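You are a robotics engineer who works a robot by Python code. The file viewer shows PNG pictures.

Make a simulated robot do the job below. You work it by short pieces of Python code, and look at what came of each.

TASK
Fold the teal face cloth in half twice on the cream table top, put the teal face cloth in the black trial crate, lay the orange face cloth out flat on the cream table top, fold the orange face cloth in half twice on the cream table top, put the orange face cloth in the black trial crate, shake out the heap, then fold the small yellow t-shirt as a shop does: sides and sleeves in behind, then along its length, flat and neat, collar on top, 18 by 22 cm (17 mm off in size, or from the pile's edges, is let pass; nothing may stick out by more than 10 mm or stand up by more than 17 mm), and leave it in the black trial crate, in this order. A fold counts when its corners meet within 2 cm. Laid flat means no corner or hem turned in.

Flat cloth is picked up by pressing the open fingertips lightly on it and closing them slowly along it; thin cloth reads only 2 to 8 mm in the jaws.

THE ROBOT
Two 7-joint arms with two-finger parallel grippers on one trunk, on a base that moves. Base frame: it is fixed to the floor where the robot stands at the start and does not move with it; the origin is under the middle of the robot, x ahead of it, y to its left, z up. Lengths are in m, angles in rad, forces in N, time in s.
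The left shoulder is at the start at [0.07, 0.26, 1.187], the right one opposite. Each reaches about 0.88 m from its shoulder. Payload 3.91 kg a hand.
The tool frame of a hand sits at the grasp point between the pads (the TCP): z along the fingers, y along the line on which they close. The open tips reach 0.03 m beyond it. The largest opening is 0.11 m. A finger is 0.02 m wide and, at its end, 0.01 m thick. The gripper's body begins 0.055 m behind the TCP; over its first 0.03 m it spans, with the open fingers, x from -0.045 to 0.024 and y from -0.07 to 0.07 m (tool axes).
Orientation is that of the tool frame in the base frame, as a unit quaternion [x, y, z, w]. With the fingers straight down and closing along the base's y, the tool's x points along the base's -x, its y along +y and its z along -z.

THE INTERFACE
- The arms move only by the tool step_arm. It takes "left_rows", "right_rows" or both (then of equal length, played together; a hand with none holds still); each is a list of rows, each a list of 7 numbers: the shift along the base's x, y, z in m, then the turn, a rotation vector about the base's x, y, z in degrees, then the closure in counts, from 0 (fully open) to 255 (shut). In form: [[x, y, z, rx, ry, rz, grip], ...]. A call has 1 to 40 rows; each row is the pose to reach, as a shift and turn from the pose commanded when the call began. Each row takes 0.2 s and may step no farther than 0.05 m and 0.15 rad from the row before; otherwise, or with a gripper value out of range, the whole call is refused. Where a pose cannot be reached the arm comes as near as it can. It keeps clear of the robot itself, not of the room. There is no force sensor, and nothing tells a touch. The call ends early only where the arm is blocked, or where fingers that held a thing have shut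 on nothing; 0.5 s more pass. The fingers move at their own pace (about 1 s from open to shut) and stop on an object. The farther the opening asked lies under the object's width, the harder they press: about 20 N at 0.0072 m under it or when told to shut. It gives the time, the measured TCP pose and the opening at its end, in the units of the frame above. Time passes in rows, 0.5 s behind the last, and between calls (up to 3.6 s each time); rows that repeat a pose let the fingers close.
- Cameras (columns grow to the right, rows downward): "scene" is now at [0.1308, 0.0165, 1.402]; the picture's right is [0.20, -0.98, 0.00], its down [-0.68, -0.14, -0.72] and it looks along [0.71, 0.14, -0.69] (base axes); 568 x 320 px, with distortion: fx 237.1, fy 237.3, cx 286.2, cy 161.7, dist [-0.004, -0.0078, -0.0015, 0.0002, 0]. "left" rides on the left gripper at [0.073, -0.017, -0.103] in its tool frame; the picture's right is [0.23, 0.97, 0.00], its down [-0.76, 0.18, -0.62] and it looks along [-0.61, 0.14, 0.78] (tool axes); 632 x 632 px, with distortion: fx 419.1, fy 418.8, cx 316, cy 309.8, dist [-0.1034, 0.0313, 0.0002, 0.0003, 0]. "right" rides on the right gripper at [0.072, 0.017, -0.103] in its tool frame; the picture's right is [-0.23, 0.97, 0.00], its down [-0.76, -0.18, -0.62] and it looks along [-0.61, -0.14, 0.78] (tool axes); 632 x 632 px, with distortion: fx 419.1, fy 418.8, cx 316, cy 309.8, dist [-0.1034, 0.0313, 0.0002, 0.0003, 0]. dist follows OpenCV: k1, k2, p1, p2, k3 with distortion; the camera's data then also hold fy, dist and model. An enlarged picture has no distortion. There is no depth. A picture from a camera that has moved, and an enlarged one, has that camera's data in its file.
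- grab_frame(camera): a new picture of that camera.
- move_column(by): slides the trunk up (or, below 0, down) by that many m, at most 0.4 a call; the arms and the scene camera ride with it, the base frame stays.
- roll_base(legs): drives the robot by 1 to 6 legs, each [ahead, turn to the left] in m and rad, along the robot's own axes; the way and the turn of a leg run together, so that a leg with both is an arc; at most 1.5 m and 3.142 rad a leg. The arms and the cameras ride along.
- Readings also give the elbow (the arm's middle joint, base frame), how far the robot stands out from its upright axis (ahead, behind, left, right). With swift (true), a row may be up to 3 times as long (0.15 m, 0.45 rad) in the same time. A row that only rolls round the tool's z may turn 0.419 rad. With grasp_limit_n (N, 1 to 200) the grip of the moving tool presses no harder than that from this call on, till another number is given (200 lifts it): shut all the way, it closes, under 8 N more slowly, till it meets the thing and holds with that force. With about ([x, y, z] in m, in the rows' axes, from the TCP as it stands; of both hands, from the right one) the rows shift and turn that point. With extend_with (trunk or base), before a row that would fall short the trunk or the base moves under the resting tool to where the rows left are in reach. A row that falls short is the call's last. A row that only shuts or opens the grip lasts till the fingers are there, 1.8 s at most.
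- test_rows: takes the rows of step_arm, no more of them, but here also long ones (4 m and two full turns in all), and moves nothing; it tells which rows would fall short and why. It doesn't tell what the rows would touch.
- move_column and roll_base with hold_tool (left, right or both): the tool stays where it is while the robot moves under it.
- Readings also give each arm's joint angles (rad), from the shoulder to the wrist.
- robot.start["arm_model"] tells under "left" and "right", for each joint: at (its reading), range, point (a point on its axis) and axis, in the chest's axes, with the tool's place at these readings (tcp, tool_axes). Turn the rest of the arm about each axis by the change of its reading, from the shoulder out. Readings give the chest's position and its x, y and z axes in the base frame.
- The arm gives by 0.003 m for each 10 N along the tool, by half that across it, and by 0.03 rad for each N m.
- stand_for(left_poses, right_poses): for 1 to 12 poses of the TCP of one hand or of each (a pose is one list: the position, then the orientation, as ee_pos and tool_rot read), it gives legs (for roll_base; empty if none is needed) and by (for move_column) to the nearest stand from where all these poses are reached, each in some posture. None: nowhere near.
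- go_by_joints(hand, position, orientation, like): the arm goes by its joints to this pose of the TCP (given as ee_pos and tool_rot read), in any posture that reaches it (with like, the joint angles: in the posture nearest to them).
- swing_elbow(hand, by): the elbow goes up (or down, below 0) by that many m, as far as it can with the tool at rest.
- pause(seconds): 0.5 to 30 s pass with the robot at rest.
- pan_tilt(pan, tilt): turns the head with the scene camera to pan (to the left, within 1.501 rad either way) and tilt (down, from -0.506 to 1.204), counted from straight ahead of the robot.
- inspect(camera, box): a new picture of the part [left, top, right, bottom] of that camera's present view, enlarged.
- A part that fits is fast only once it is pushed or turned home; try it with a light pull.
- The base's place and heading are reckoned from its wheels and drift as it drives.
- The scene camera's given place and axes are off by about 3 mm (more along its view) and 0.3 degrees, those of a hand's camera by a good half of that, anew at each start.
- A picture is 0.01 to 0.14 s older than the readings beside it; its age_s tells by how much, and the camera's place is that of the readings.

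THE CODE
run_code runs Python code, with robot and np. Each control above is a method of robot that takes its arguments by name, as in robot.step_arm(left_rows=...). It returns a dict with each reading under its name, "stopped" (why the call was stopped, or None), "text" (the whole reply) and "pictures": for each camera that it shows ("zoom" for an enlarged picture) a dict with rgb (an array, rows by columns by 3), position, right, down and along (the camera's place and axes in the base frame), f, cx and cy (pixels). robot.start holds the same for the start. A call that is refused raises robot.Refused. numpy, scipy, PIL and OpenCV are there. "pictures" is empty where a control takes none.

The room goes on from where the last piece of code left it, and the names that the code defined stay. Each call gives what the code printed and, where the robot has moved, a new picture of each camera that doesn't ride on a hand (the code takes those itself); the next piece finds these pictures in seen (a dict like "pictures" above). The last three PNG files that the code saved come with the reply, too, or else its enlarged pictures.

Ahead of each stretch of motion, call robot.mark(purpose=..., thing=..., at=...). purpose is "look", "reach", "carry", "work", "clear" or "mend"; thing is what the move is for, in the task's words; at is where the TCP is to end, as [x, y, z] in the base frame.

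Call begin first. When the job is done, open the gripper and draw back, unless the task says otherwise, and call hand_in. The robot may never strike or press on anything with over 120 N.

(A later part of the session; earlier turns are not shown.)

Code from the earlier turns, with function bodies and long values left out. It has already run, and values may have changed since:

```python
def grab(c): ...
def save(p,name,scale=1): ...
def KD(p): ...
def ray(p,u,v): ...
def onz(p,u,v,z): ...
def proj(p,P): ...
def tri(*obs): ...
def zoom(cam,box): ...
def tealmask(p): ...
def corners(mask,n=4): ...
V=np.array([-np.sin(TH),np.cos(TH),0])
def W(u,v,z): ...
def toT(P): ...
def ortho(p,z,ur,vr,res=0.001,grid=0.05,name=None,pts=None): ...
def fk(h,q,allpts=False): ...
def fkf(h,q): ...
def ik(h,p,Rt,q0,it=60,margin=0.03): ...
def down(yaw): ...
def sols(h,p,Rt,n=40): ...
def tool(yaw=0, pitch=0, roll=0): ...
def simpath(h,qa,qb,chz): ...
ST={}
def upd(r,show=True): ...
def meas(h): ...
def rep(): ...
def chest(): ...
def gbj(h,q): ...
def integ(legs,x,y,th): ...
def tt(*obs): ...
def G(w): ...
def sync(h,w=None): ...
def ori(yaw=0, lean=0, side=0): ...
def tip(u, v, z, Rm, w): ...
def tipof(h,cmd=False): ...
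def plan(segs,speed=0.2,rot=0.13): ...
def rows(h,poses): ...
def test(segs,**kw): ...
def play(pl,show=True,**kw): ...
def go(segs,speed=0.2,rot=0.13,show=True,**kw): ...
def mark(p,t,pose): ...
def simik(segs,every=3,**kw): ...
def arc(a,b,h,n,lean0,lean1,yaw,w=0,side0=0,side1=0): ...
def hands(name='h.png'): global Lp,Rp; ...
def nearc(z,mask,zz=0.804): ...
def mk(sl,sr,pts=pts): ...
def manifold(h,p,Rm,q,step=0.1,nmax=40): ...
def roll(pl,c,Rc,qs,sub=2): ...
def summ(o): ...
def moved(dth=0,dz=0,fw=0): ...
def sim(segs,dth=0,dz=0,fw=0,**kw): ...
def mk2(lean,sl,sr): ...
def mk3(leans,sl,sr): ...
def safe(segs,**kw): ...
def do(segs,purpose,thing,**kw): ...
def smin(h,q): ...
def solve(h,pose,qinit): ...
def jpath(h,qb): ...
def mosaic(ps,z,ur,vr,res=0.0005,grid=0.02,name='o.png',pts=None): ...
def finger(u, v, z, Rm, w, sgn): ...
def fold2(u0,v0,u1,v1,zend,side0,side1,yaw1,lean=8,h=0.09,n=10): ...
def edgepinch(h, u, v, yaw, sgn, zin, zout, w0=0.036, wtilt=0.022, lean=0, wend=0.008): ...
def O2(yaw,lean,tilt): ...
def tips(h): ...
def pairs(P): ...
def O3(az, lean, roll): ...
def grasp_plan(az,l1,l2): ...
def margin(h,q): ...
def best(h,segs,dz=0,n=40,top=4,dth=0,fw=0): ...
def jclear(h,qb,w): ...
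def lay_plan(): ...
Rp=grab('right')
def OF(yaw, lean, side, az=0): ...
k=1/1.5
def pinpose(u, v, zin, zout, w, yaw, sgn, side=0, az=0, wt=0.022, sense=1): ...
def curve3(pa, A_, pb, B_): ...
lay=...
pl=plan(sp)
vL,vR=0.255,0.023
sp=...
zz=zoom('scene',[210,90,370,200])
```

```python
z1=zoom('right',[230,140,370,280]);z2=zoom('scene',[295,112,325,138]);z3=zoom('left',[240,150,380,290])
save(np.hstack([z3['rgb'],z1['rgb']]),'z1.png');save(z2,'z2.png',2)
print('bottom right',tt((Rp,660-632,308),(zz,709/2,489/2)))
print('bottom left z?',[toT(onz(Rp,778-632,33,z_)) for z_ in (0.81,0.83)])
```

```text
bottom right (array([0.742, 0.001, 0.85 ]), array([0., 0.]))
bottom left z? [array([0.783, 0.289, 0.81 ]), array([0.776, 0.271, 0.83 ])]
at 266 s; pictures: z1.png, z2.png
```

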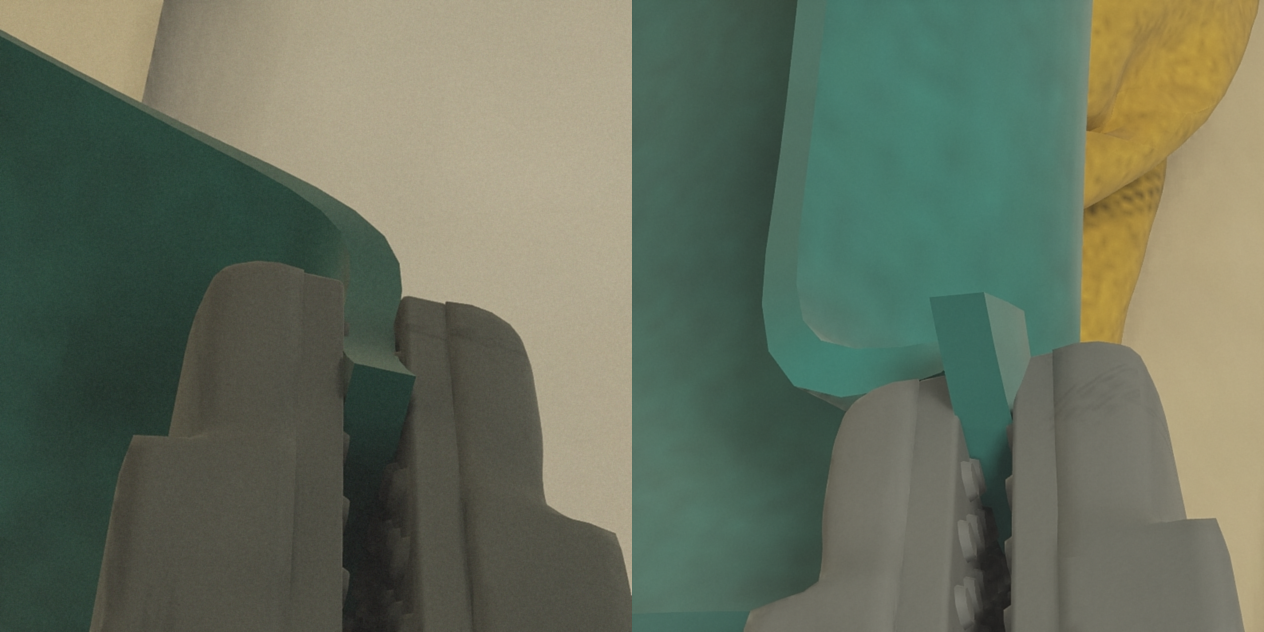

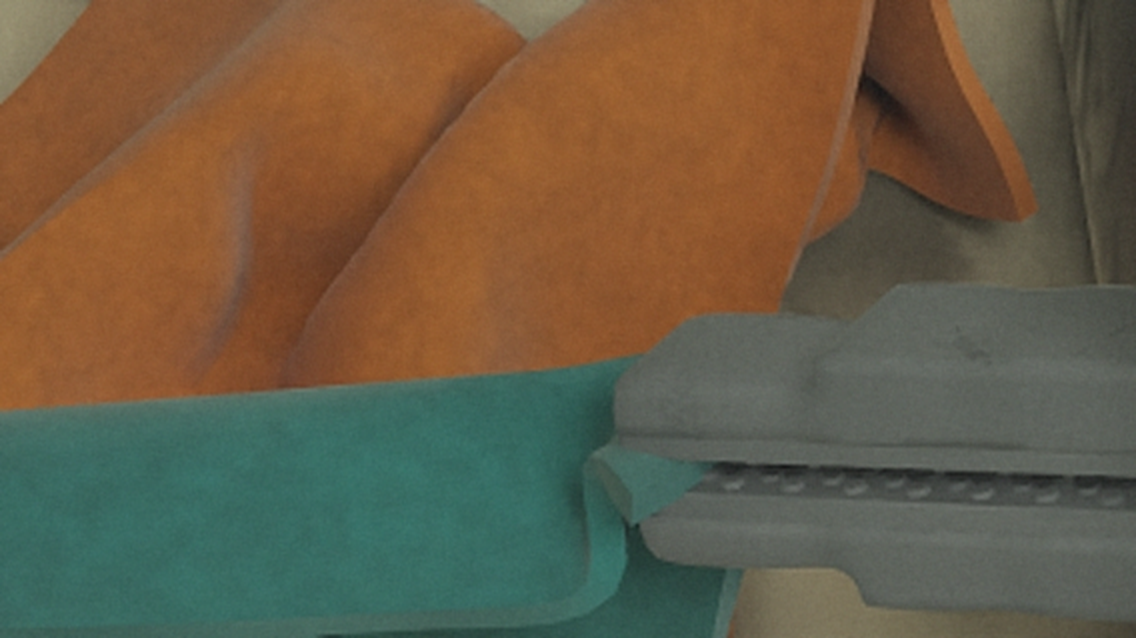

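```python
robot.mark(purpose='work',thing='teal face cloth',at=(W(0.70,vL,1.09)).tolist())
r=robot.roll_base(legs=[[-0.07,0]]);upd(r);print(r['stopped']);sync('left');sync('right')
vR=0.016
lay=[dict(L=tip(0.70,vL,1.045,OF(-90,58,0,4),0),R=tip(0.70,vR,1.045,OF(-105,60,0,66),0)),
     dict(L=tip(0.75,vL,0.995,OF(-90,50,0,2),0),R=tip(0.75,vR,0.995,OF(-105,58,0,72),0)),
     dict(L=tip(0.80,vL,0.925,OF(-90,42,0),0),R=tip(0.80,vR,0.925,OF(-110,56,0,78),0))]
safe(lay+[dict(L=tip(0.70,vL,0.89,OF(-90,42,0),0),R=tip(0.70,vR,0.89,OF(-95,50,0,82),0)),
     dict(L=tip(0.66,vL,0.825,OF(-90,45,0),0),R=tip(0.66,vR,0.825,OF(-90,45,0,86),0))])
```

```text
l tcpT [0.6714, 0.2531, 1.0879] w 0.0031 elbT [0.311 0.382 1.06 ] q [0.269, 0.094, -0.864, 1.988, 1.321, -0.937, -2.039]
r tcpT [0.6851, -0.0002, 1.0886] w 0.0028 elbT [ 0.366 -0.259  1.104] q [0.436, 0.305, -0.182, 1.71, -1.232, -0.401, 2.534]
t 267.9 base [0.0913, 0.1352, 0.195] chest [0.0965, 0.1342, 1.4195] out [0.59, 0.28, 0.35, 0.44]
None
   l q2min -0.00 elb v 0.357..0.403 q5 0.27..1.25 q6 -1.11..-0.73 q7 -1.95..-1.37 emax 0.0003 end [ 0.047  0.09  -0.588  1.467  0.453 -0.735 -1.371]
   r q2min 0.10 elb v -0.266..-0.160 q5 -1.27..-0.48 q6 -0.32..0.94 q7 1.67..2.60 emax 0.0003 end [ 0.742  0.308 -1.056  0.765 -0.945  0.154  1.675]
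11 rows: every row is in reach
at 268 s; pictures: scene
```

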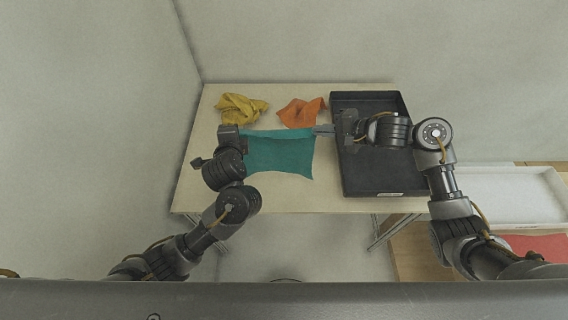

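```python
vR=0.02
lay=[dict(L=tip(0.70,vL,1.045,OF(-90,58,0,4),0),R=tip(0.70,vR,1.045,OF(-105,60,0,62),0),v=0.15),
     dict(L=tip(0.75,vL,0.995,OF(-90,50,0,2),0),R=tip(0.75,vR,0.995,OF(-105,58,0,64),0),v=0.15),
     dict(L=tip(0.795,vL,0.925,OF(-90,42,0),0),R=tip(0.795,vR,0.925,OF(-105,56,0,66),0),v=0.15)]
ok=do(lay,'work','teal face cloth')
hands()
zz=zoom('scene',[220,120,350,215]); save(zz,'z2.png',2)
mosaic([zz],0.803,(0.60,0.90),(-0.05,0.32),res=0.0004)
```

```text
l q2min -0.00 elb v 0.356..0.401 q5 0.29..1.25 q6 -1.11..-1.01 q7 -1.95..-1.42 emax 0.0002 end [ 0.37  -0.002 -0.417  1.36   0.288 -1.008 -1.418]
   r q2min 0.18 elb v -0.259..-0.205 q5 -1.22..-1.02 q6 -0.39..-0.07 q7 1.80..2.44 emax 0.0002 end [ 0.808  0.177 -0.439  0.53  -1.022 -0.065  1.802]
7 rows: every row is in reach
l tcpT [0.7715, 0.2549, 0.949] w 0.0031 elbT [0.35  0.349 1.076] q [0.36, -0.028, -0.387, 1.363, 0.321, -0.997, -1.484]
r tcpT [0.7821, -0.003, 0.9434] w 0.0028 elbT [ 0.476 -0.206  1.18 ] q [0.808, 0.18, -0.445, 0.534, -1.021, -0.065, 1.806]
t 274.3 base [0.0913, 0.1352, 0.195] chest [0.0927, 0.1332, 1.4192] out [0.69, 0.28, 0.32, 0.38]
l tip [0.7918, 0.2549, 0.9269] err [-3.2 -0.1  1.9]
r tip [0.7923, 0.0196, 0.9266] err [-2.7 -0.4  1.6]
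at 275 s; pictures: scene, h.png, z2.png, o.png
```

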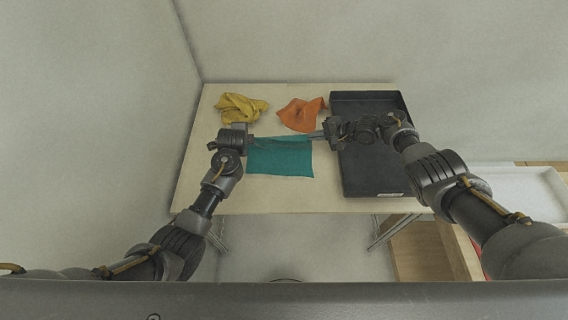

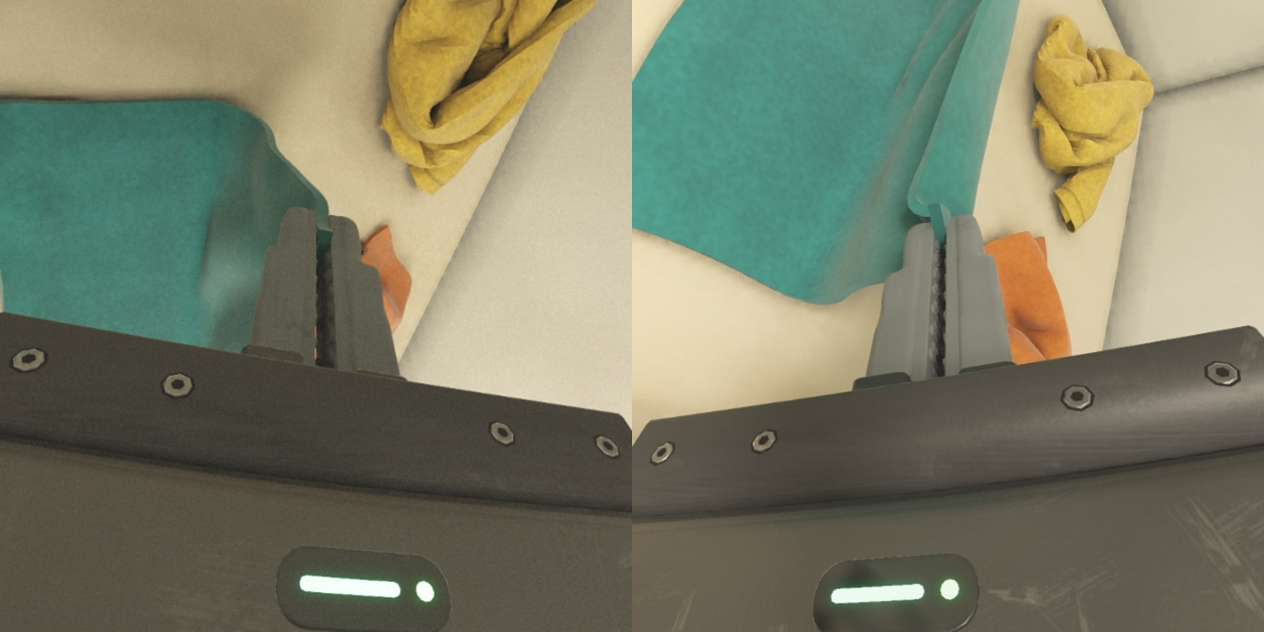

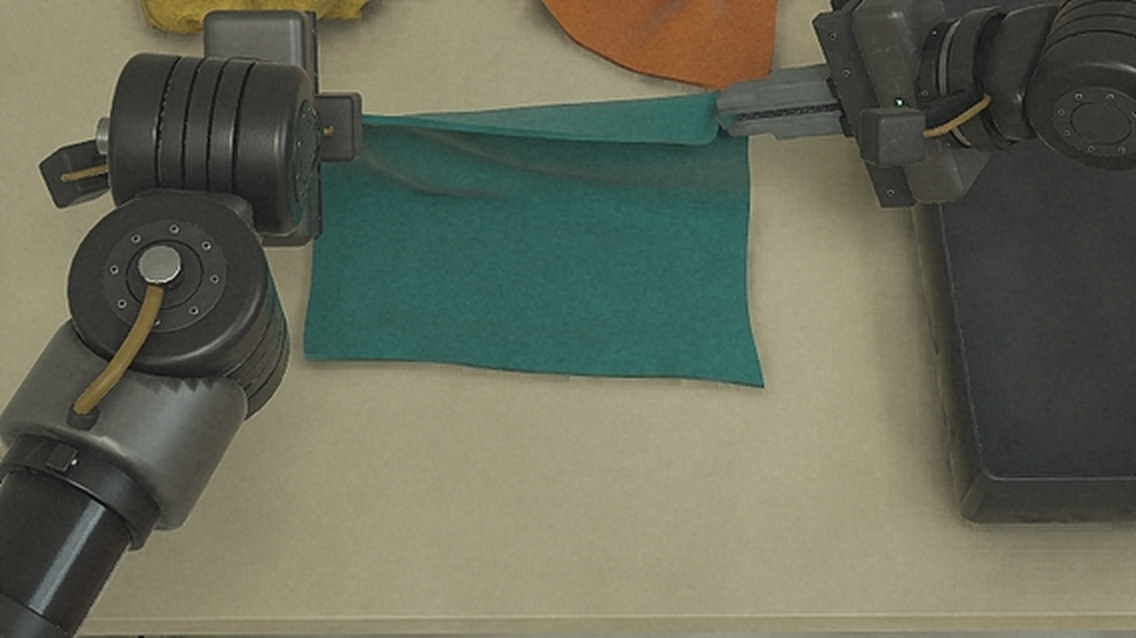

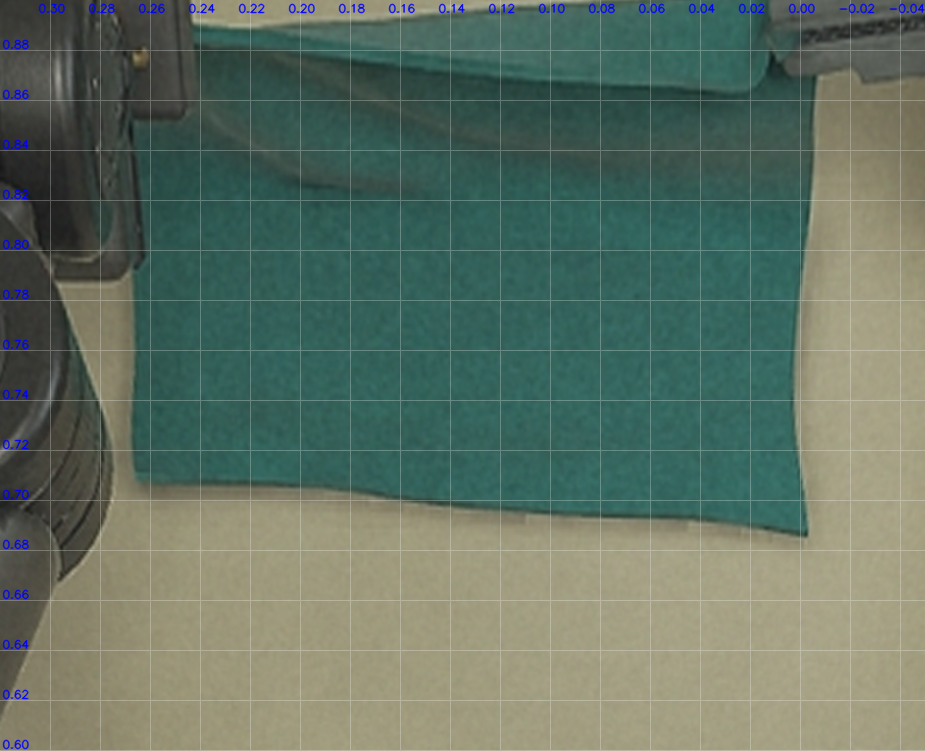

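```python
sync('left');sync('right')
fo=[dict(L=tip(0.770,0.255,0.893,OF(-90,42,0,-2),0),R=tip(0.755,0.016,0.895,OF(-98,50,0,74),0),v=0.15),
    dict(L=tip(0.745,0.255,0.862,OF(-90,44,0,-4),0),R=tip(0.722,0.013,0.864,OF(-92,46,0,80),0),v=0.12),
    dict(L=tip(0.735,0.255,0.830,OF(-90,45,0,-4),0),R=tip(0.709,0.012,0.832,OF(-90,45,0,84),0),v=0.1)]
ok=do(fo,'work','teal face cloth')
hands()
zz=zoom('scene',[225,135,335,195]); save(zz,'z2.png',2)
```

```text
l q2min -0.03 elb v 0.349..0.357 q5 0.21..0.29 q6 -0.96..-0.68 q7 -1.48..-1.45 emax 0.0000 end [ 0.194 -0.008 -0.367  1.26   0.215 -0.679 -1.447]
   r q2min 0.11 elb v -0.206..-0.163 q5 -1.10..-0.86 q6 -0.05..0.56 q7 1.47..1.72 emax 0.0003 end [ 0.934  0.109 -1.409  0.265 -0.86   0.558  1.721]
6 rows: every row is in reach
l tcpT [0.7154, 0.2568, 0.8511] w 0.0031 elbT [0.293 0.355 1.054] q [0.195, -0.01, -0.353, 1.262, 0.197, -0.689, -1.449]
r tcpT [0.7081, -0.009, 0.8536] w 0.0028 elbT [ 0.493 -0.168  1.197] q [0.932, 0.124, -1.414, 0.302, -0.846, 0.55, 1.749]
t 276.4 base [0.0914, 0.1352, 0.195] chest [0.0937, 0.1333, 1.4192] out [0.63, 0.28, 0.32, 0.34]
l tip [0.7363, 0.2551, 0.8297] err [ 1.3  0.1 -0.3]
r tip [0.7103, 0.0122, 0.8324] err [1.3 0.2 0.4]
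at 276 s; pictures: scene, h.png, z2.png
```

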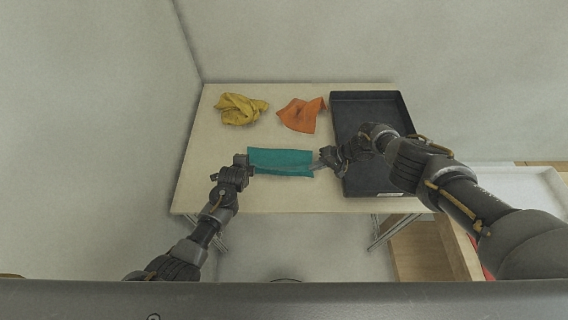

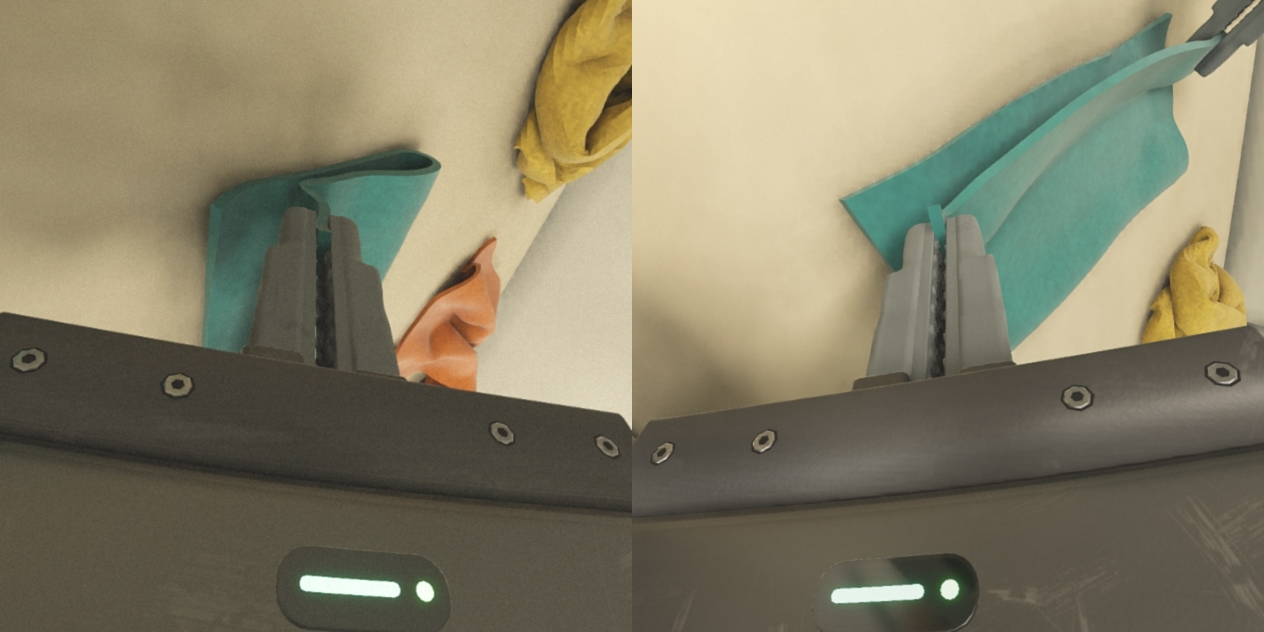

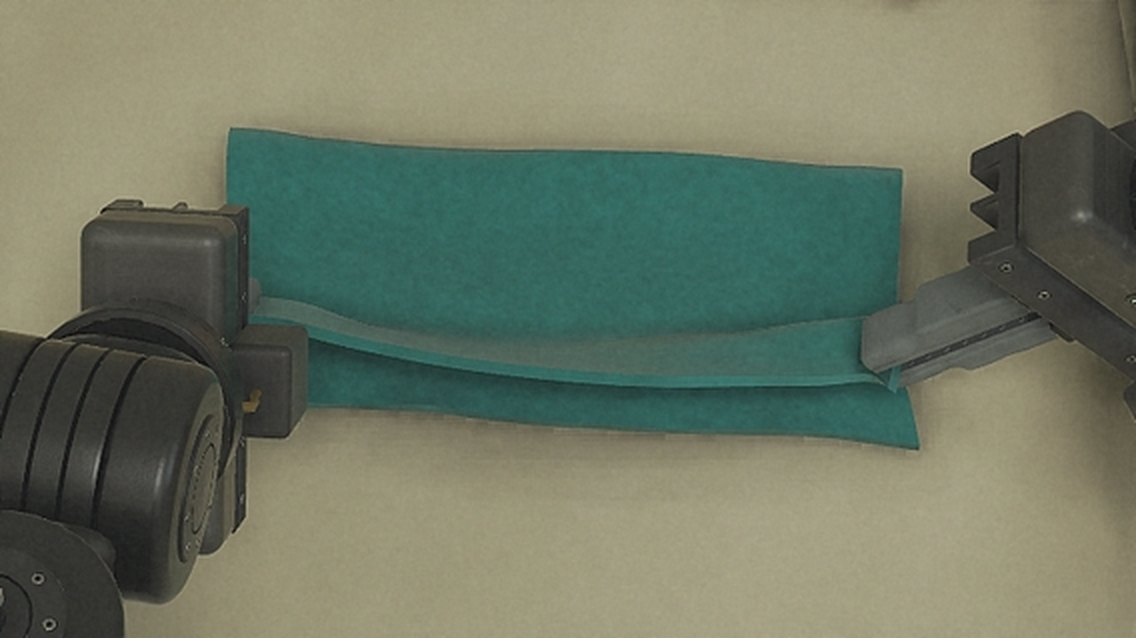

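```python
zl=zoom('left',[190,120,390,320]);zr=zoom('right',[190,120,390,320])
save(np.hstack([zl['rgb'],zr['rgb']]),'z1.png')
zr2=zoom('right',[490,0,632,142]);save(zr2,'z2.png',1.5)
mosaic([zz],0.804,(0.66,0.86),(-0.03,0.30),res=0.0003)
```

```text
at 276 s; pictures: z1.png, z2.png, o.png
```

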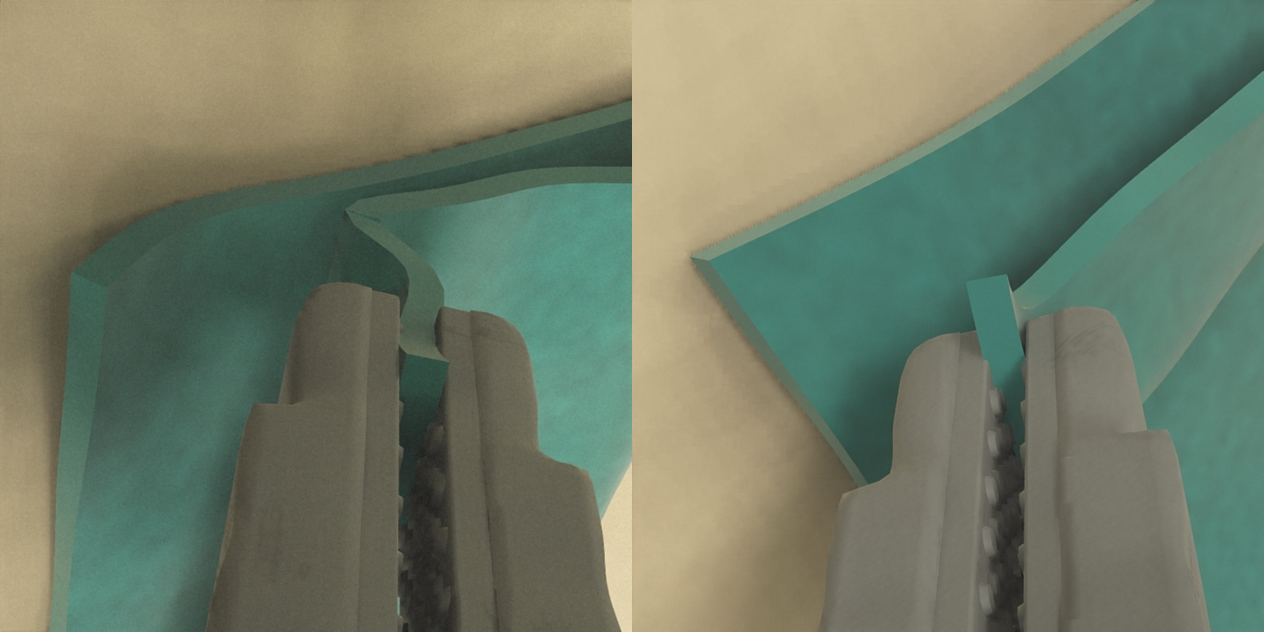

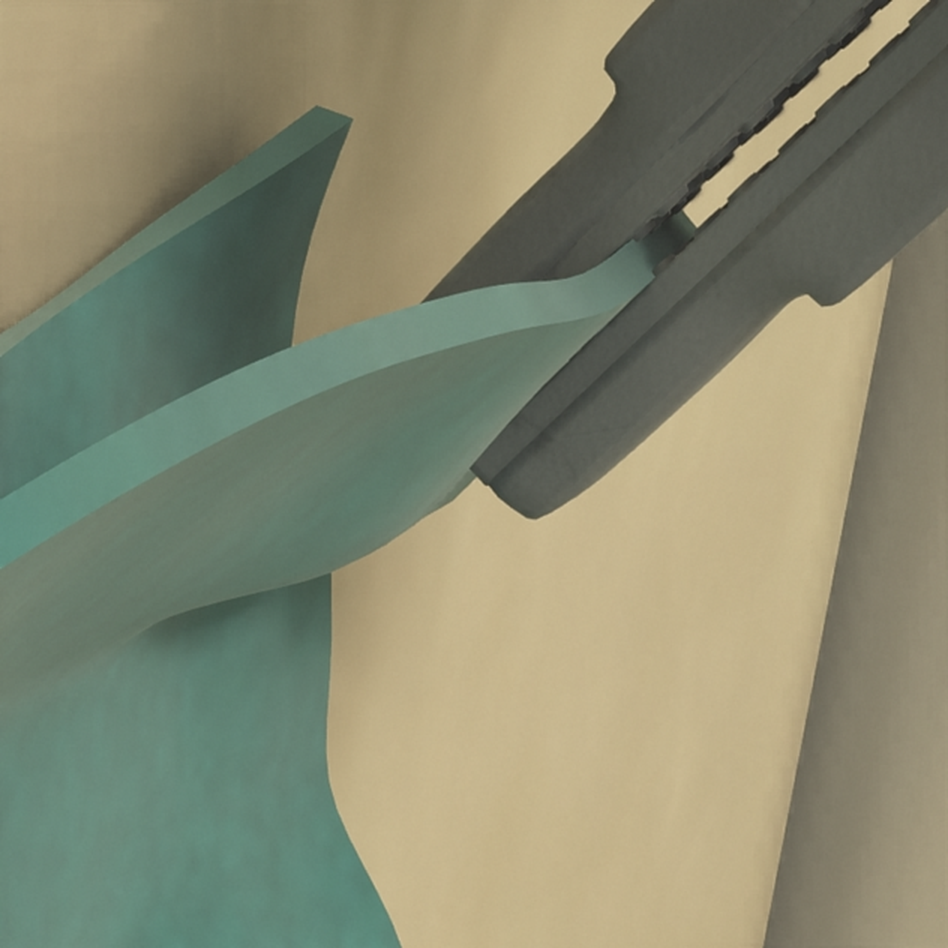

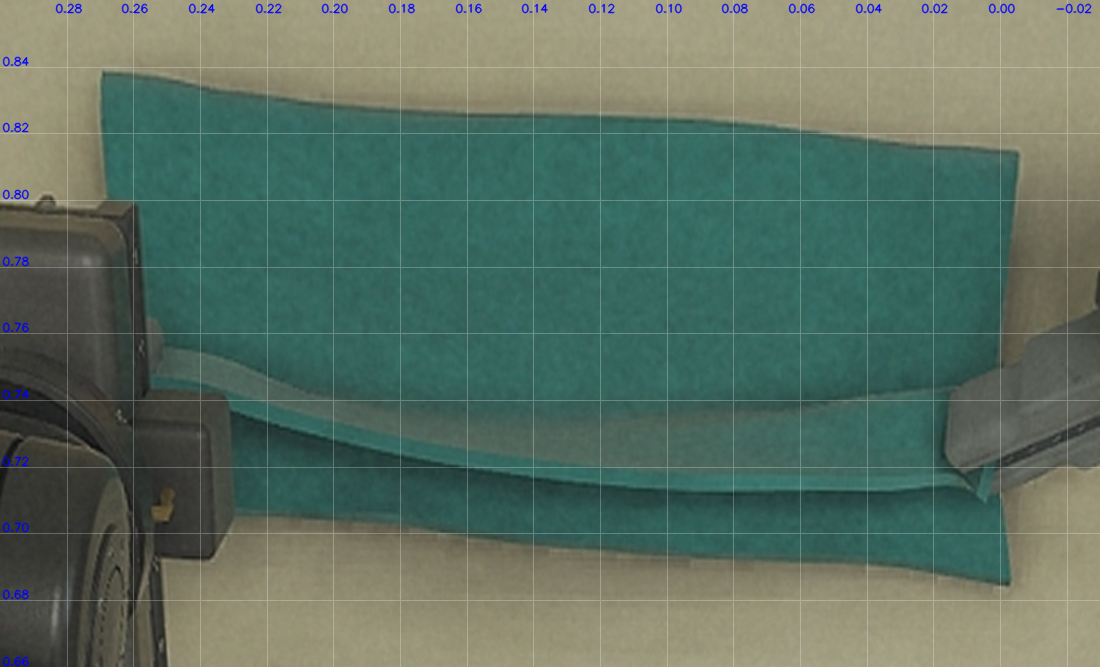

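```python
def onv(p,x,y,v):
    o,d=ray(p,x,y);t=(v-o@V)/(d@V);return toT(o+t*d)
print('lower left corner',tt((zl,90,281),(zr2,335*k,112*k)))
print('held left corner',tt((zl,424,357),(zr2,686*k,222*k)))
print('lower right corner',toT(onz(zr,711-632,259,0.8037)),toT(onz(zr,691-632,258,0.8003)))
print('held right corner',tt((zr,986-632,279),(zz,894/2,389/2)))
zl2=zoom('left',[200,90,460,350]);save(zl2,'z1.png',1.5)
```

```text
lower left corner (array([0.708, 0.266, 0.808]), array([0., 0.]))
held left corner (array([0.724, 0.271, 0.842]), array([0., 0.]))
lower right corner [ 0.688 -0.004  0.804] [ 0.688 -0.004  0.8  ]
held right corner (array([0.693, 0.009, 0.836]), array([0.001, 0.001]))
at 276 s; pictures: z1.png
```

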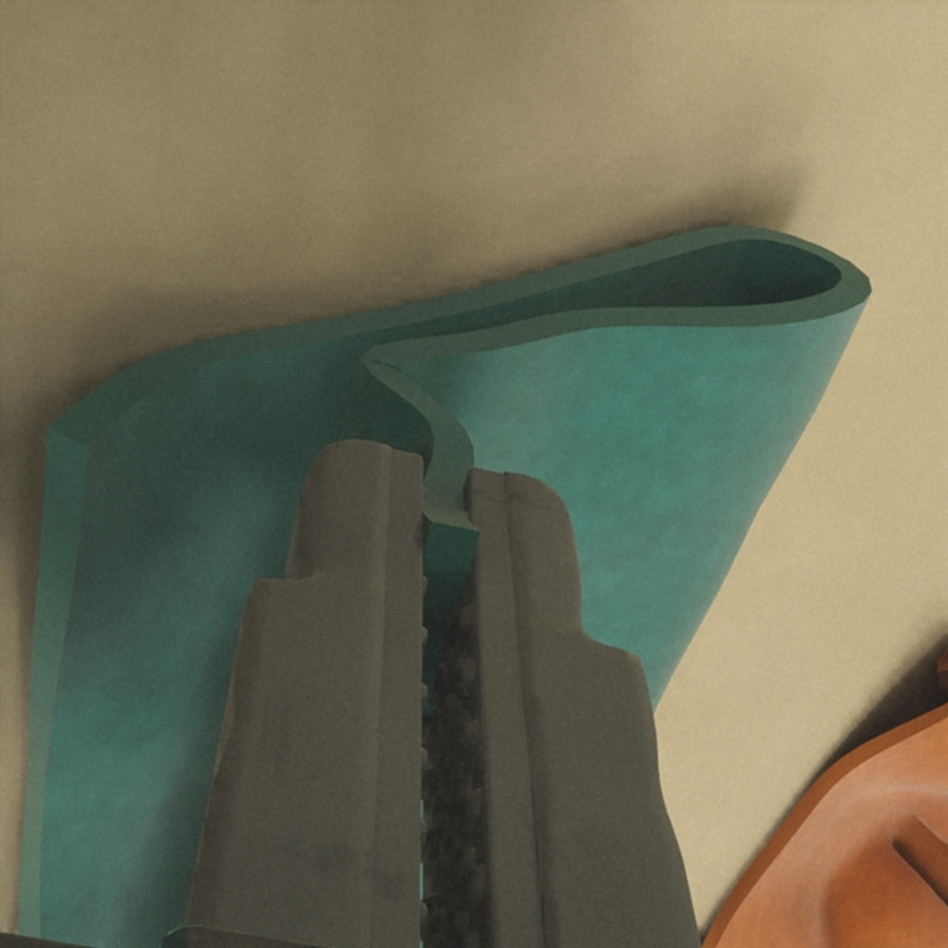

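```python
top=[(450,523),(450,490),(450,445),(432,412),(400,383),(372,358),(420,348),(500,335),(590,318),(700,316),(800,312),(850,297),(855,275),(810,247),(740,233),(650,256),(500,293),(300,331),(170,358),(110,395),(68,437)]
Pp=np.array([onv(zl2,x*k,y*k,0.269 if i<3 else 0.267) for i,(x,y) in enumerate(top)])
cl=np.r_[0,np.cumsum(np.linalg.norm(np.diff(Pp,axis=0),axis=1))]
for p_,l_ in zip(Pp,cl): print(p_.round(4),round(l_,4))
```

```text
[0.727 0.269 0.84 ] 0.0
[0.731 0.269 0.835] 0.0059
[0.737 0.269 0.829] 0.0145
[0.743 0.267 0.821] 0.0251
[0.745 0.267 0.815] 0.0314
[0.746 0.267 0.809] 0.0372
[0.752 0.267 0.809] 0.0441
[0.764 0.267 0.811] 0.0558
[0.779 0.267 0.812] 0.0705
[0.794 0.267 0.817] 0.0867
[0.809 0.267 0.822] 0.1029
[0.822 0.267 0.822] 0.1151
[0.83  0.267 0.818] 0.1241
[0.832 0.267 0.809] 0.1334
[0.824 0.267 0.801] 0.1438
[0.803 0.267 0.802] 0.1652
[0.773 0.267 0.802] 0.1953
[0.742 0.267 0.801] 0.2258
[0.725 0.267 0.8  ] 0.2429
[0.715 0.267 0.804] 0.2538
[0.707 0.267 0.809] 0.2633
at 276 s; pictures: none, as the robot has not moved
```

```python
Ol=OF(-90,47,0,-4);Or=OF(-90,45,0,74)
dr=np.array([np.cos(np.radians(74)),np.sin(np.radians(74))])
lo=[dict(L=tip(0.726,0.256,0.8165,Ol,0),R=tip(0.702,0.009,0.818,Or,0),v=0.05,n=2)]
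fl=np.array([0.725,0.256]);fr=np.array([0.7017,0.008])
op=[dict(L=finger(*fl,0.8152,Ol,0.02,-1),R=finger(*fr,0.817,Or,0.02,-1),n=2),
    dict(L=finger(fl[0]-0.004,fl[1],0.8155,Ol,0.03,-1),R=finger(*(fr-0.004*dr),0.817,Or,0.026,-1),n=2),
    dict(L=finger(fl[0]-0.045,fl[1]+0.004,0.821,Ol,0.034,-1),R=finger(*(fr-0.028*dr),0.828,Or,0.03,-1),v=0.08),
    dict(L=finger(fl[0]-0.055,fl[1]+0.015,0.85,OF(-90,38,0,-4),0.036,-1),R=finger(*(fr-0.034*dr),0.865,OF(-85,38,0,64),0.036,-1),v=0.12)]
if safe(lo+op):
    do(lo,'work','teal face cloth');do(op,'clear','teal face cloth')
hands()
zz=zoom('scene',[225,135,335,195]); save(zz,'z2.png',2)
mosaic([zz],0.806,(0.66,0.86),(-0.03,0.30),res=0.0003)
```

```text
l q2min -0.01 elb v 0.356..0.371 q5 0.22..0.27 q6 -0.98..-0.59 q7 -1.50..-1.45 emax 0.0002 end [ 0.089  0.029 -0.355  1.561  0.238 -0.984 -1.503]
   r q2min 0.20 elb v -0.282..-0.200 q5 -0.91..-0.87 q6 -0.32..0.24 q7 1.64..2.01 emax 0.0003 end [ 0.625  0.413 -0.807  1.2   -0.912 -0.321  2.009]
11 rows: every row is in reach
   l q2min -0.01 elb v 0.356..0.356 q5 0.22..0.22 q6 -0.64..-0.59 q7 -1.45..-1.45 emax 0.0002 end [ 0.163 -0.008 -0.37   1.237  0.224 -0.592 -1.447]
   r q2min 0.20 elb v -0.222..-0.200 q5 -0.91..-0.87 q6 0.10..0.24 q7 1.64..1.69 emax 0.0003 end [ 0.727  0.253 -0.926  0.636 -0.867  0.096  1.695]
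2 rows: every row is in reach
l tcpT [0.7054, 0.2571, 0.8363] w 0.0031 elbT [0.284 0.356 1.052] q [0.169, -0.009, -0.368, 1.225, 0.218, -0.59, -1.447]
r tcpT [0.6982, -0.0103, 0.8405] w 0.0028 elbT [ 0.45  -0.228  1.159] q [0.754, 0.278, -1.075, 0.684, -0.787, 0.164, 1.813]
t 277.6 base [0.0914, 0.1352, 0.195] chest [0.0933, 0.1334, 1.4197] out [0.62, 0.28, 0.32, 0.42]
l tip [0.7272, 0.2555, 0.8158] err [ 1.2 -0.5 -0.7]
r tip [0.7041, 0.0101, 0.8193] err [2.1 1.1 1.3]
   l q2min -0.01 elb v 0.355..0.371 q5 0.22..0.26 q6 -0.98..-0.60 q7 -1.50..-1.45 emax 0.0002 end [ 0.089  0.028 -0.354  1.557  0.237 -0.982 -1.503]
   r q2min 0.28 elb v -0.293..-0.230 q5 -0.84..-0.79 q6 -0.25..0.16 q7 1.82..2.09 emax 0.0002 end [ 0.682  0.451 -0.96   1.215 -0.839 -0.251  2.094]
9 rows: every row is in reach
l tcpT [0.6666, 0.2713, 0.8842] w 0.0341 elbT [0.255 0.369 1.046] q [0.091, 0.023, -0.344, 1.555, 0.229, -0.986, -1.506]
r tcpT [0.6898, -0.0279, 0.8994] w 0.0366 elbT [ 0.421 -0.292  1.158] q [0.681, 0.449, -0.955, 1.211, -0.843, -0.253, 2.094]
t 280.4 base [0.0914, 0.1352, 0.195] chest [0.0938, 0.1336, 1.4199] out [0.6, 0.28, 0.32, 0.49]
l tip [0.6849, 0.2699, 0.8605] err [ 0.7 -0.1 -0.6]
r tip [0.6979, -0.0113, 0.8758] err [ 0.8 -0.  -0.3]
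at 280 s; pictures: scene, h.png, z2.png, o.png
```

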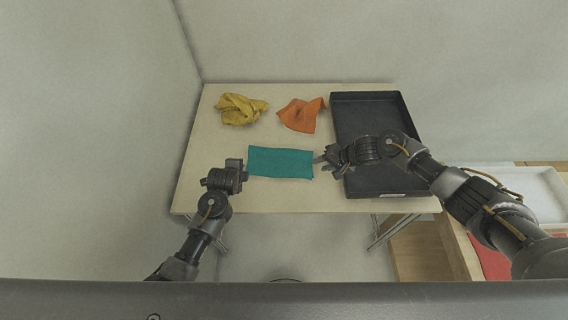

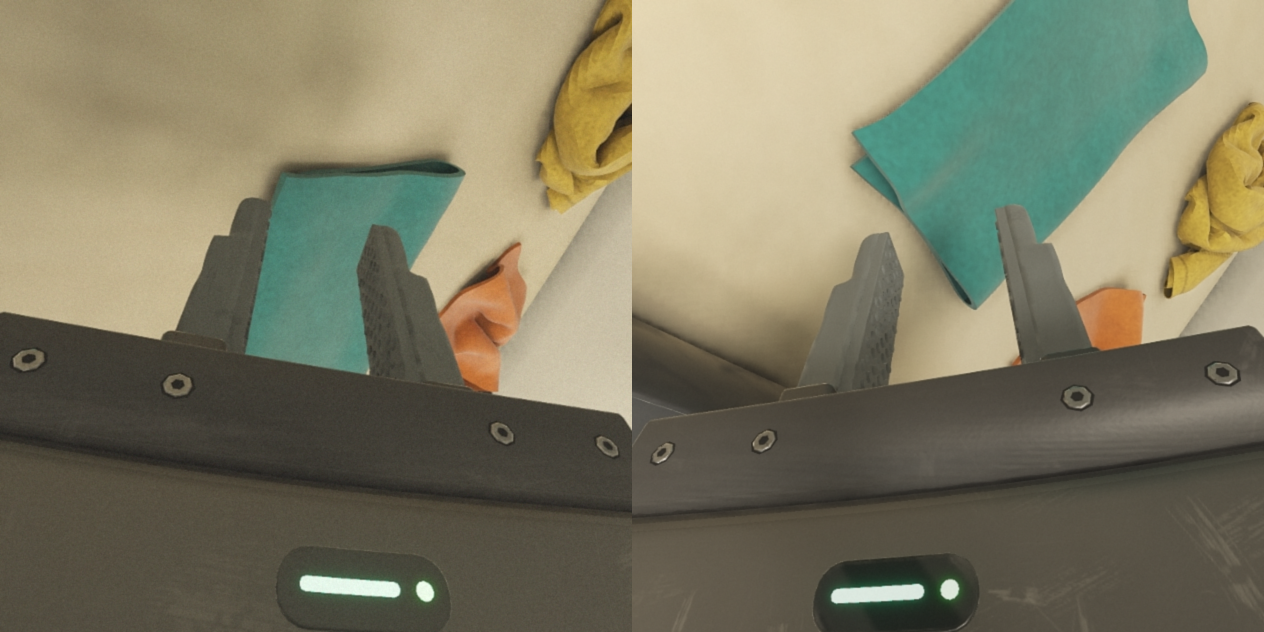

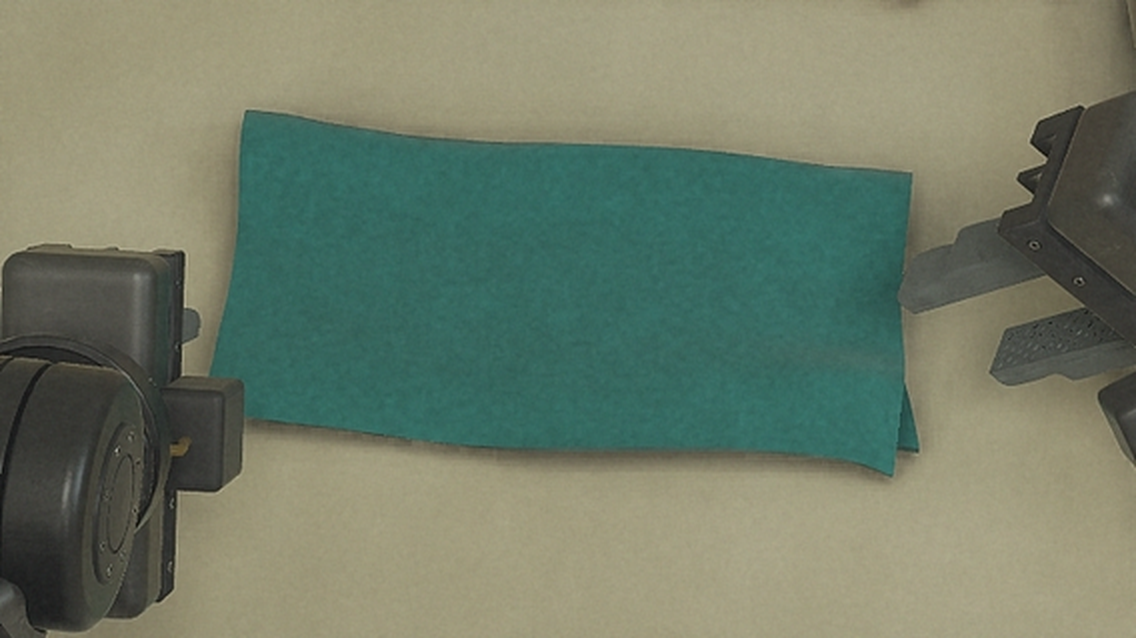

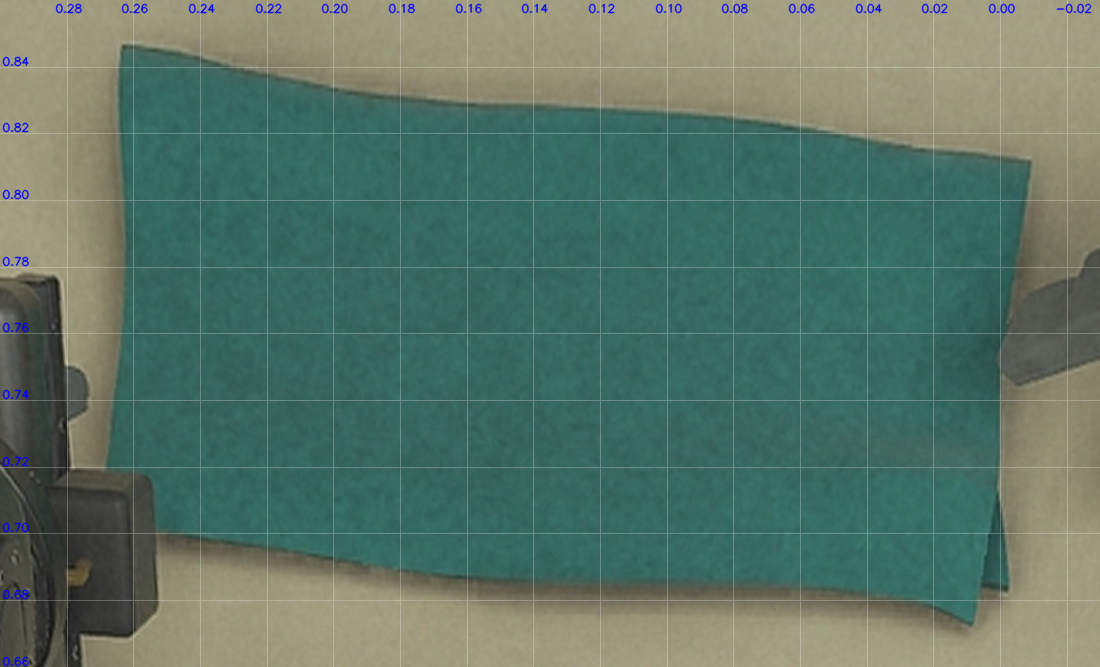

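```python
zl=zoom('left',[250,130,350,230]);zr=zoom('right',[190,100,290,200])
save(np.hstack([zl['rgb'],zr['rgb']]),'z1.png')
zr2=zoom('right',[400,0,632,232]);save(zr2,'z2.png')
```

```text
at 280 s; pictures: z1.png, z2.png
```

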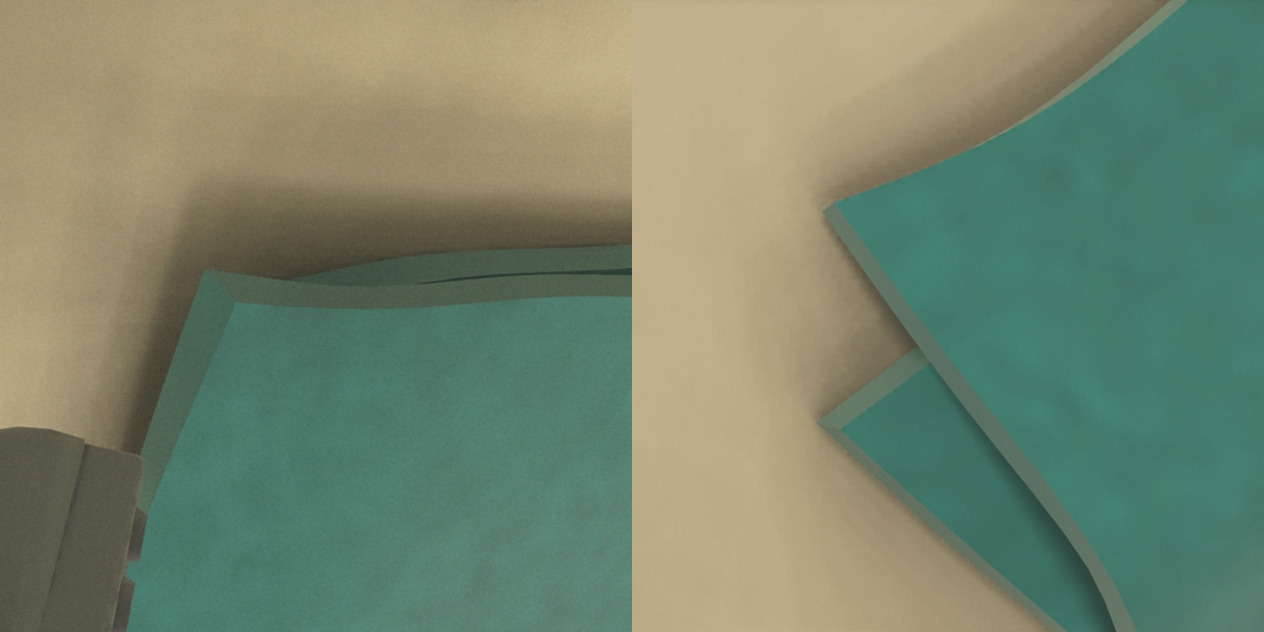

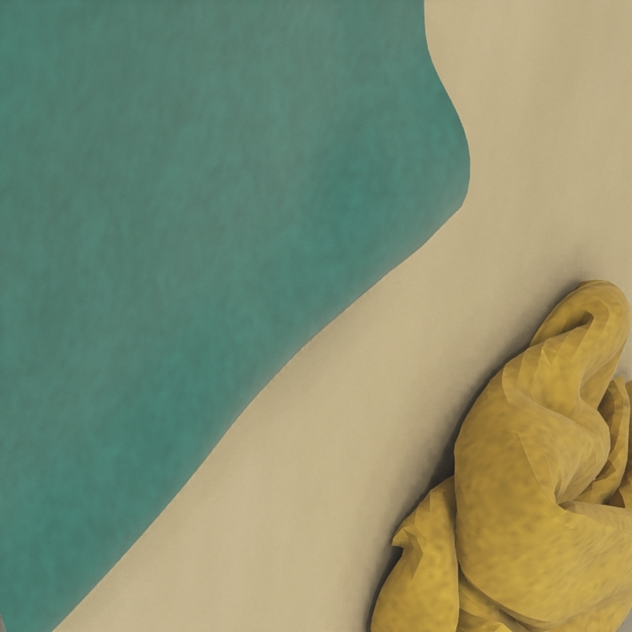

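```python
def pair(uc,vc,z,az,half,lean,side,w):
    d=np.array([np.cos(np.radians(az)),np.sin(np.radians(az))]);n=np.array([-d[1],d[0]]);c=np.array([uc,vc])
    return dict(L=tip(*(c+half*n),z,OF(-90,lean,-side,az),w),R=tip(*(c-half*n),z,OF(90,lean,side,az),w))
print(toT(np.r_[ST['robot x, y, heading'][:2],0]))
for side in (6,10,14):
    segs=[dict(R=tip(0.64,0.0,0.88,OF(0,15,10),0.036)),pair(0.685,0.10,0.83,-8,0.046,-6,side,0.036),pair(0.685,0.10,0.805,-8,0.046,-6,side,0.036)]
    print(side);safe(segs)
```

```text
[0.117 0.114 0.   ]
6
   l q2min -0.29 elb v 0.256..0.370 q5 0.05..0.24 q6 -1.43..-0.98 q7 -1.52..-1.46 emax 0.0003 end [ 0.816 -0.294 -0.081  0.232  0.052 -1.166 -1.464]
   r q2min -0.27 elb v -0.293..-0.032 q5 -1.10..-0.75 q6 -0.77..0.61 q7 0.78..2.18 emax 0.0003 end [ 1.051 -0.27  -2.471  0.259 -0.752  0.613  1.124]
17 rows: every row is in reach
10
   l q2min -0.28 elb v 0.262..0.370 q5 0.03..0.24 q6 -1.43..-0.98 q7 -1.52..-1.50 emax 0.0003 end [ 0.769 -0.279 -0.008  0.333  0.031 -1.212 -1.509]
   r q2min -0.22 elb v -0.293..-0.045 q5 -1.10..-0.84 q6 -0.77..0.48 q7 0.63..2.18 emax 0.0003 end [ 1.043 -0.219 -2.204  0.253 -0.842  0.481  0.909]
17 rows: every row is in reach
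14
   l q2min -0.28 elb v 0.266..0.370 q5 -0.01..0.24 q6 -1.43..-0.98 q7 -1.53..-1.50 emax 0.0002 end [ 0.756 -0.265  0.073  0.358 -0.011 -1.221 -1.535]
   r q2min -0.17 elb v -0.293..-0.059 q5 -1.10..-0.87 q6 -0.77..0.35 q7 0.66..2.18 emax 0.0002 end [ 1.025 -0.17  -1.944  0.244 -0.905  0.353  0.708]
17 rows: every row is in reach
at 280 s; pictures: scene
```

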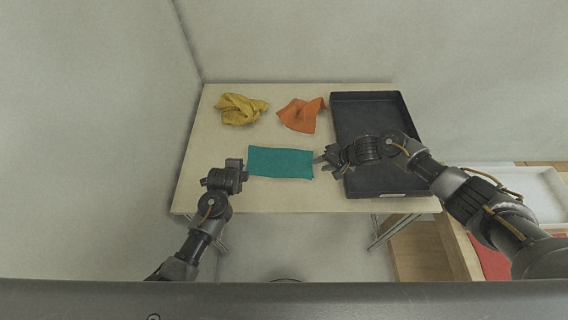

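```python
AZ=-10
def along(s,c=(0.72,0.115),az=AZ): return (c[0]+s*np.cos(np.radians(az)),c[1]+s*np.sin(np.radians(az)))
press=[dict(R=tip(0.758,0.132,0.83,OF(-6,0,0),0.08)),dict(R=tip(0.758,0.132,0.806,OF(-6,0,0),0.08)),dict(R=tip(0.72,0.115,0.806,OF(80,0,0),0.08)),dict(R=tip(0.76,0.09,0.85,OF(80,0,0),0.06))]
f2=[pair(*along(0.125),0.83,AZ,0.046,-6,10,0.036),pair(*along(0.12),0.805,AZ,0.046,-10,10,0.03),pair(*along(0.09),0.87,AZ,0.046,0,10,0),pair(*along(0.0),0.91,AZ,0.046,20,10,0),pair(*along(-0.09),0.87,AZ,0.046,35,10,0),pair(*along(-0.115),0.825,AZ,0.046,42,10,0),pair(*along(-0.16),0.83,AZ,0.046,42,10,0.03)]
for fw in (0.14,0.17):
    print('fw',fw)
    rr=best('right',press+f2,fw=fw,top=3);rl=best('left',f2,fw=fw,top=3)
```

```text
fw 0.14
-0.06 [ 0.676 -0.193 -0.704  0.736 -1.011 -1.221  1.751]   r q2min -0.20 elb v -0.208..-0.056 q5 -1.44..-0.38 q6 -1.69..-0.55 q7 -0.86..1.75 emax 0.0003 end [ 0.694  0.013 -2.125  1.688 -0.813 -1.688  1.483]
-0.06 [ 0.697 -0.191 -0.745  0.717 -1.041 -1.18   1.802]   r q2min -0.20 elb v -0.208..-0.055 q5 -1.44..-0.38 q6 -1.69..-0.52 q7 -0.86..1.80 emax 0.0003 end [ 0.694  0.013 -2.125  1.688 -0.813 -1.688  1.483]
-0.06 [ 0.652 -0.196 -0.664  0.759 -0.975 -1.262  1.694]   r q2min -0.20 elb v -0.208..-0.056 q5 -1.44..-0.38 q6 -1.69..-0.60 q7 -0.86..1.69 emax 0.0003 end [ 0.694  0.013 -2.125  1.688 -0.813 -1.688  1.483]
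fw 0.17
-0.06 [ 0.8   -0.141 -1.146  0.802 -1.251 -0.869  2.285]   r q2min -0.20 elb v -0.215..-0.052 q5 -1.44..-0.92 q6 -1.83..0.47 q7 0.68..2.28 emax 0.0003 end [ 0.515  0.015 -1.931  1.637 -1.282 -1.826  1.751]
-0.16 [ 0.346 -0.241 -0.583  1.132  0.021 -1.552  0.7  ]   r q2min -0.25 elb v -0.230..-0.043 q5 -1.17..0.02 q6 -1.75..-1.25 q7 -0.51..1.37 emax 0.0003 end [ 0.675  0.003 -2.214  1.726 -0.593 -1.746  1.348]
-0.18 [ 0.343 -0.249 -0.598  1.129  0.137 -1.55   0.6  ]   r q2min -0.26 elb v -0.237..-0.038 q5 -0.98..0.14 q6 -1.74..-1.30 q7 -0.61..1.26 emax 0.0003 end [ 0.704 -0.007 -2.278  1.737 -0.429 -1.738  1.252]
-2.00 [ 1.178 -0.226 -2.536  0.509 -0.618  0.636  1.041]   l q2min -0.23 elb v 0.232..0.474 q5 -0.70..1.44 q6 -1.27..0.68 q7 -0.86..1.28 emax 0.0198 end [ 0.487  0.342 -2.341  1.813  1.436 -0.982 -0.861]
-2.00 [ 1.178 -0.227 -2.536  0.508 -0.619  0.637  1.04 ]   l q2min -0.23 elb v 0.232..0.474 q5 -0.70..1.44 q6 -1.27..0.68 q7 -0.86..1.28 emax 0.0198 end [ 0.487  0.342 -2.341  1.813  1.436 -0.982 -0.861]
-2.00 [ 1.168 -0.23  -2.509  0.483 -0.653  0.633  1.001]   l q2min -0.23 elb v 0.232..0.474 q5 -0.70..1.44 q6 -1.27..0.68 q7 -0.86..1.28 emax 0.0198 end [ 0.487  0.342 -2.341  1.813  1.436 -0.982 -0.861]
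at 280 s; pictures: none, as the robot has not moved
```

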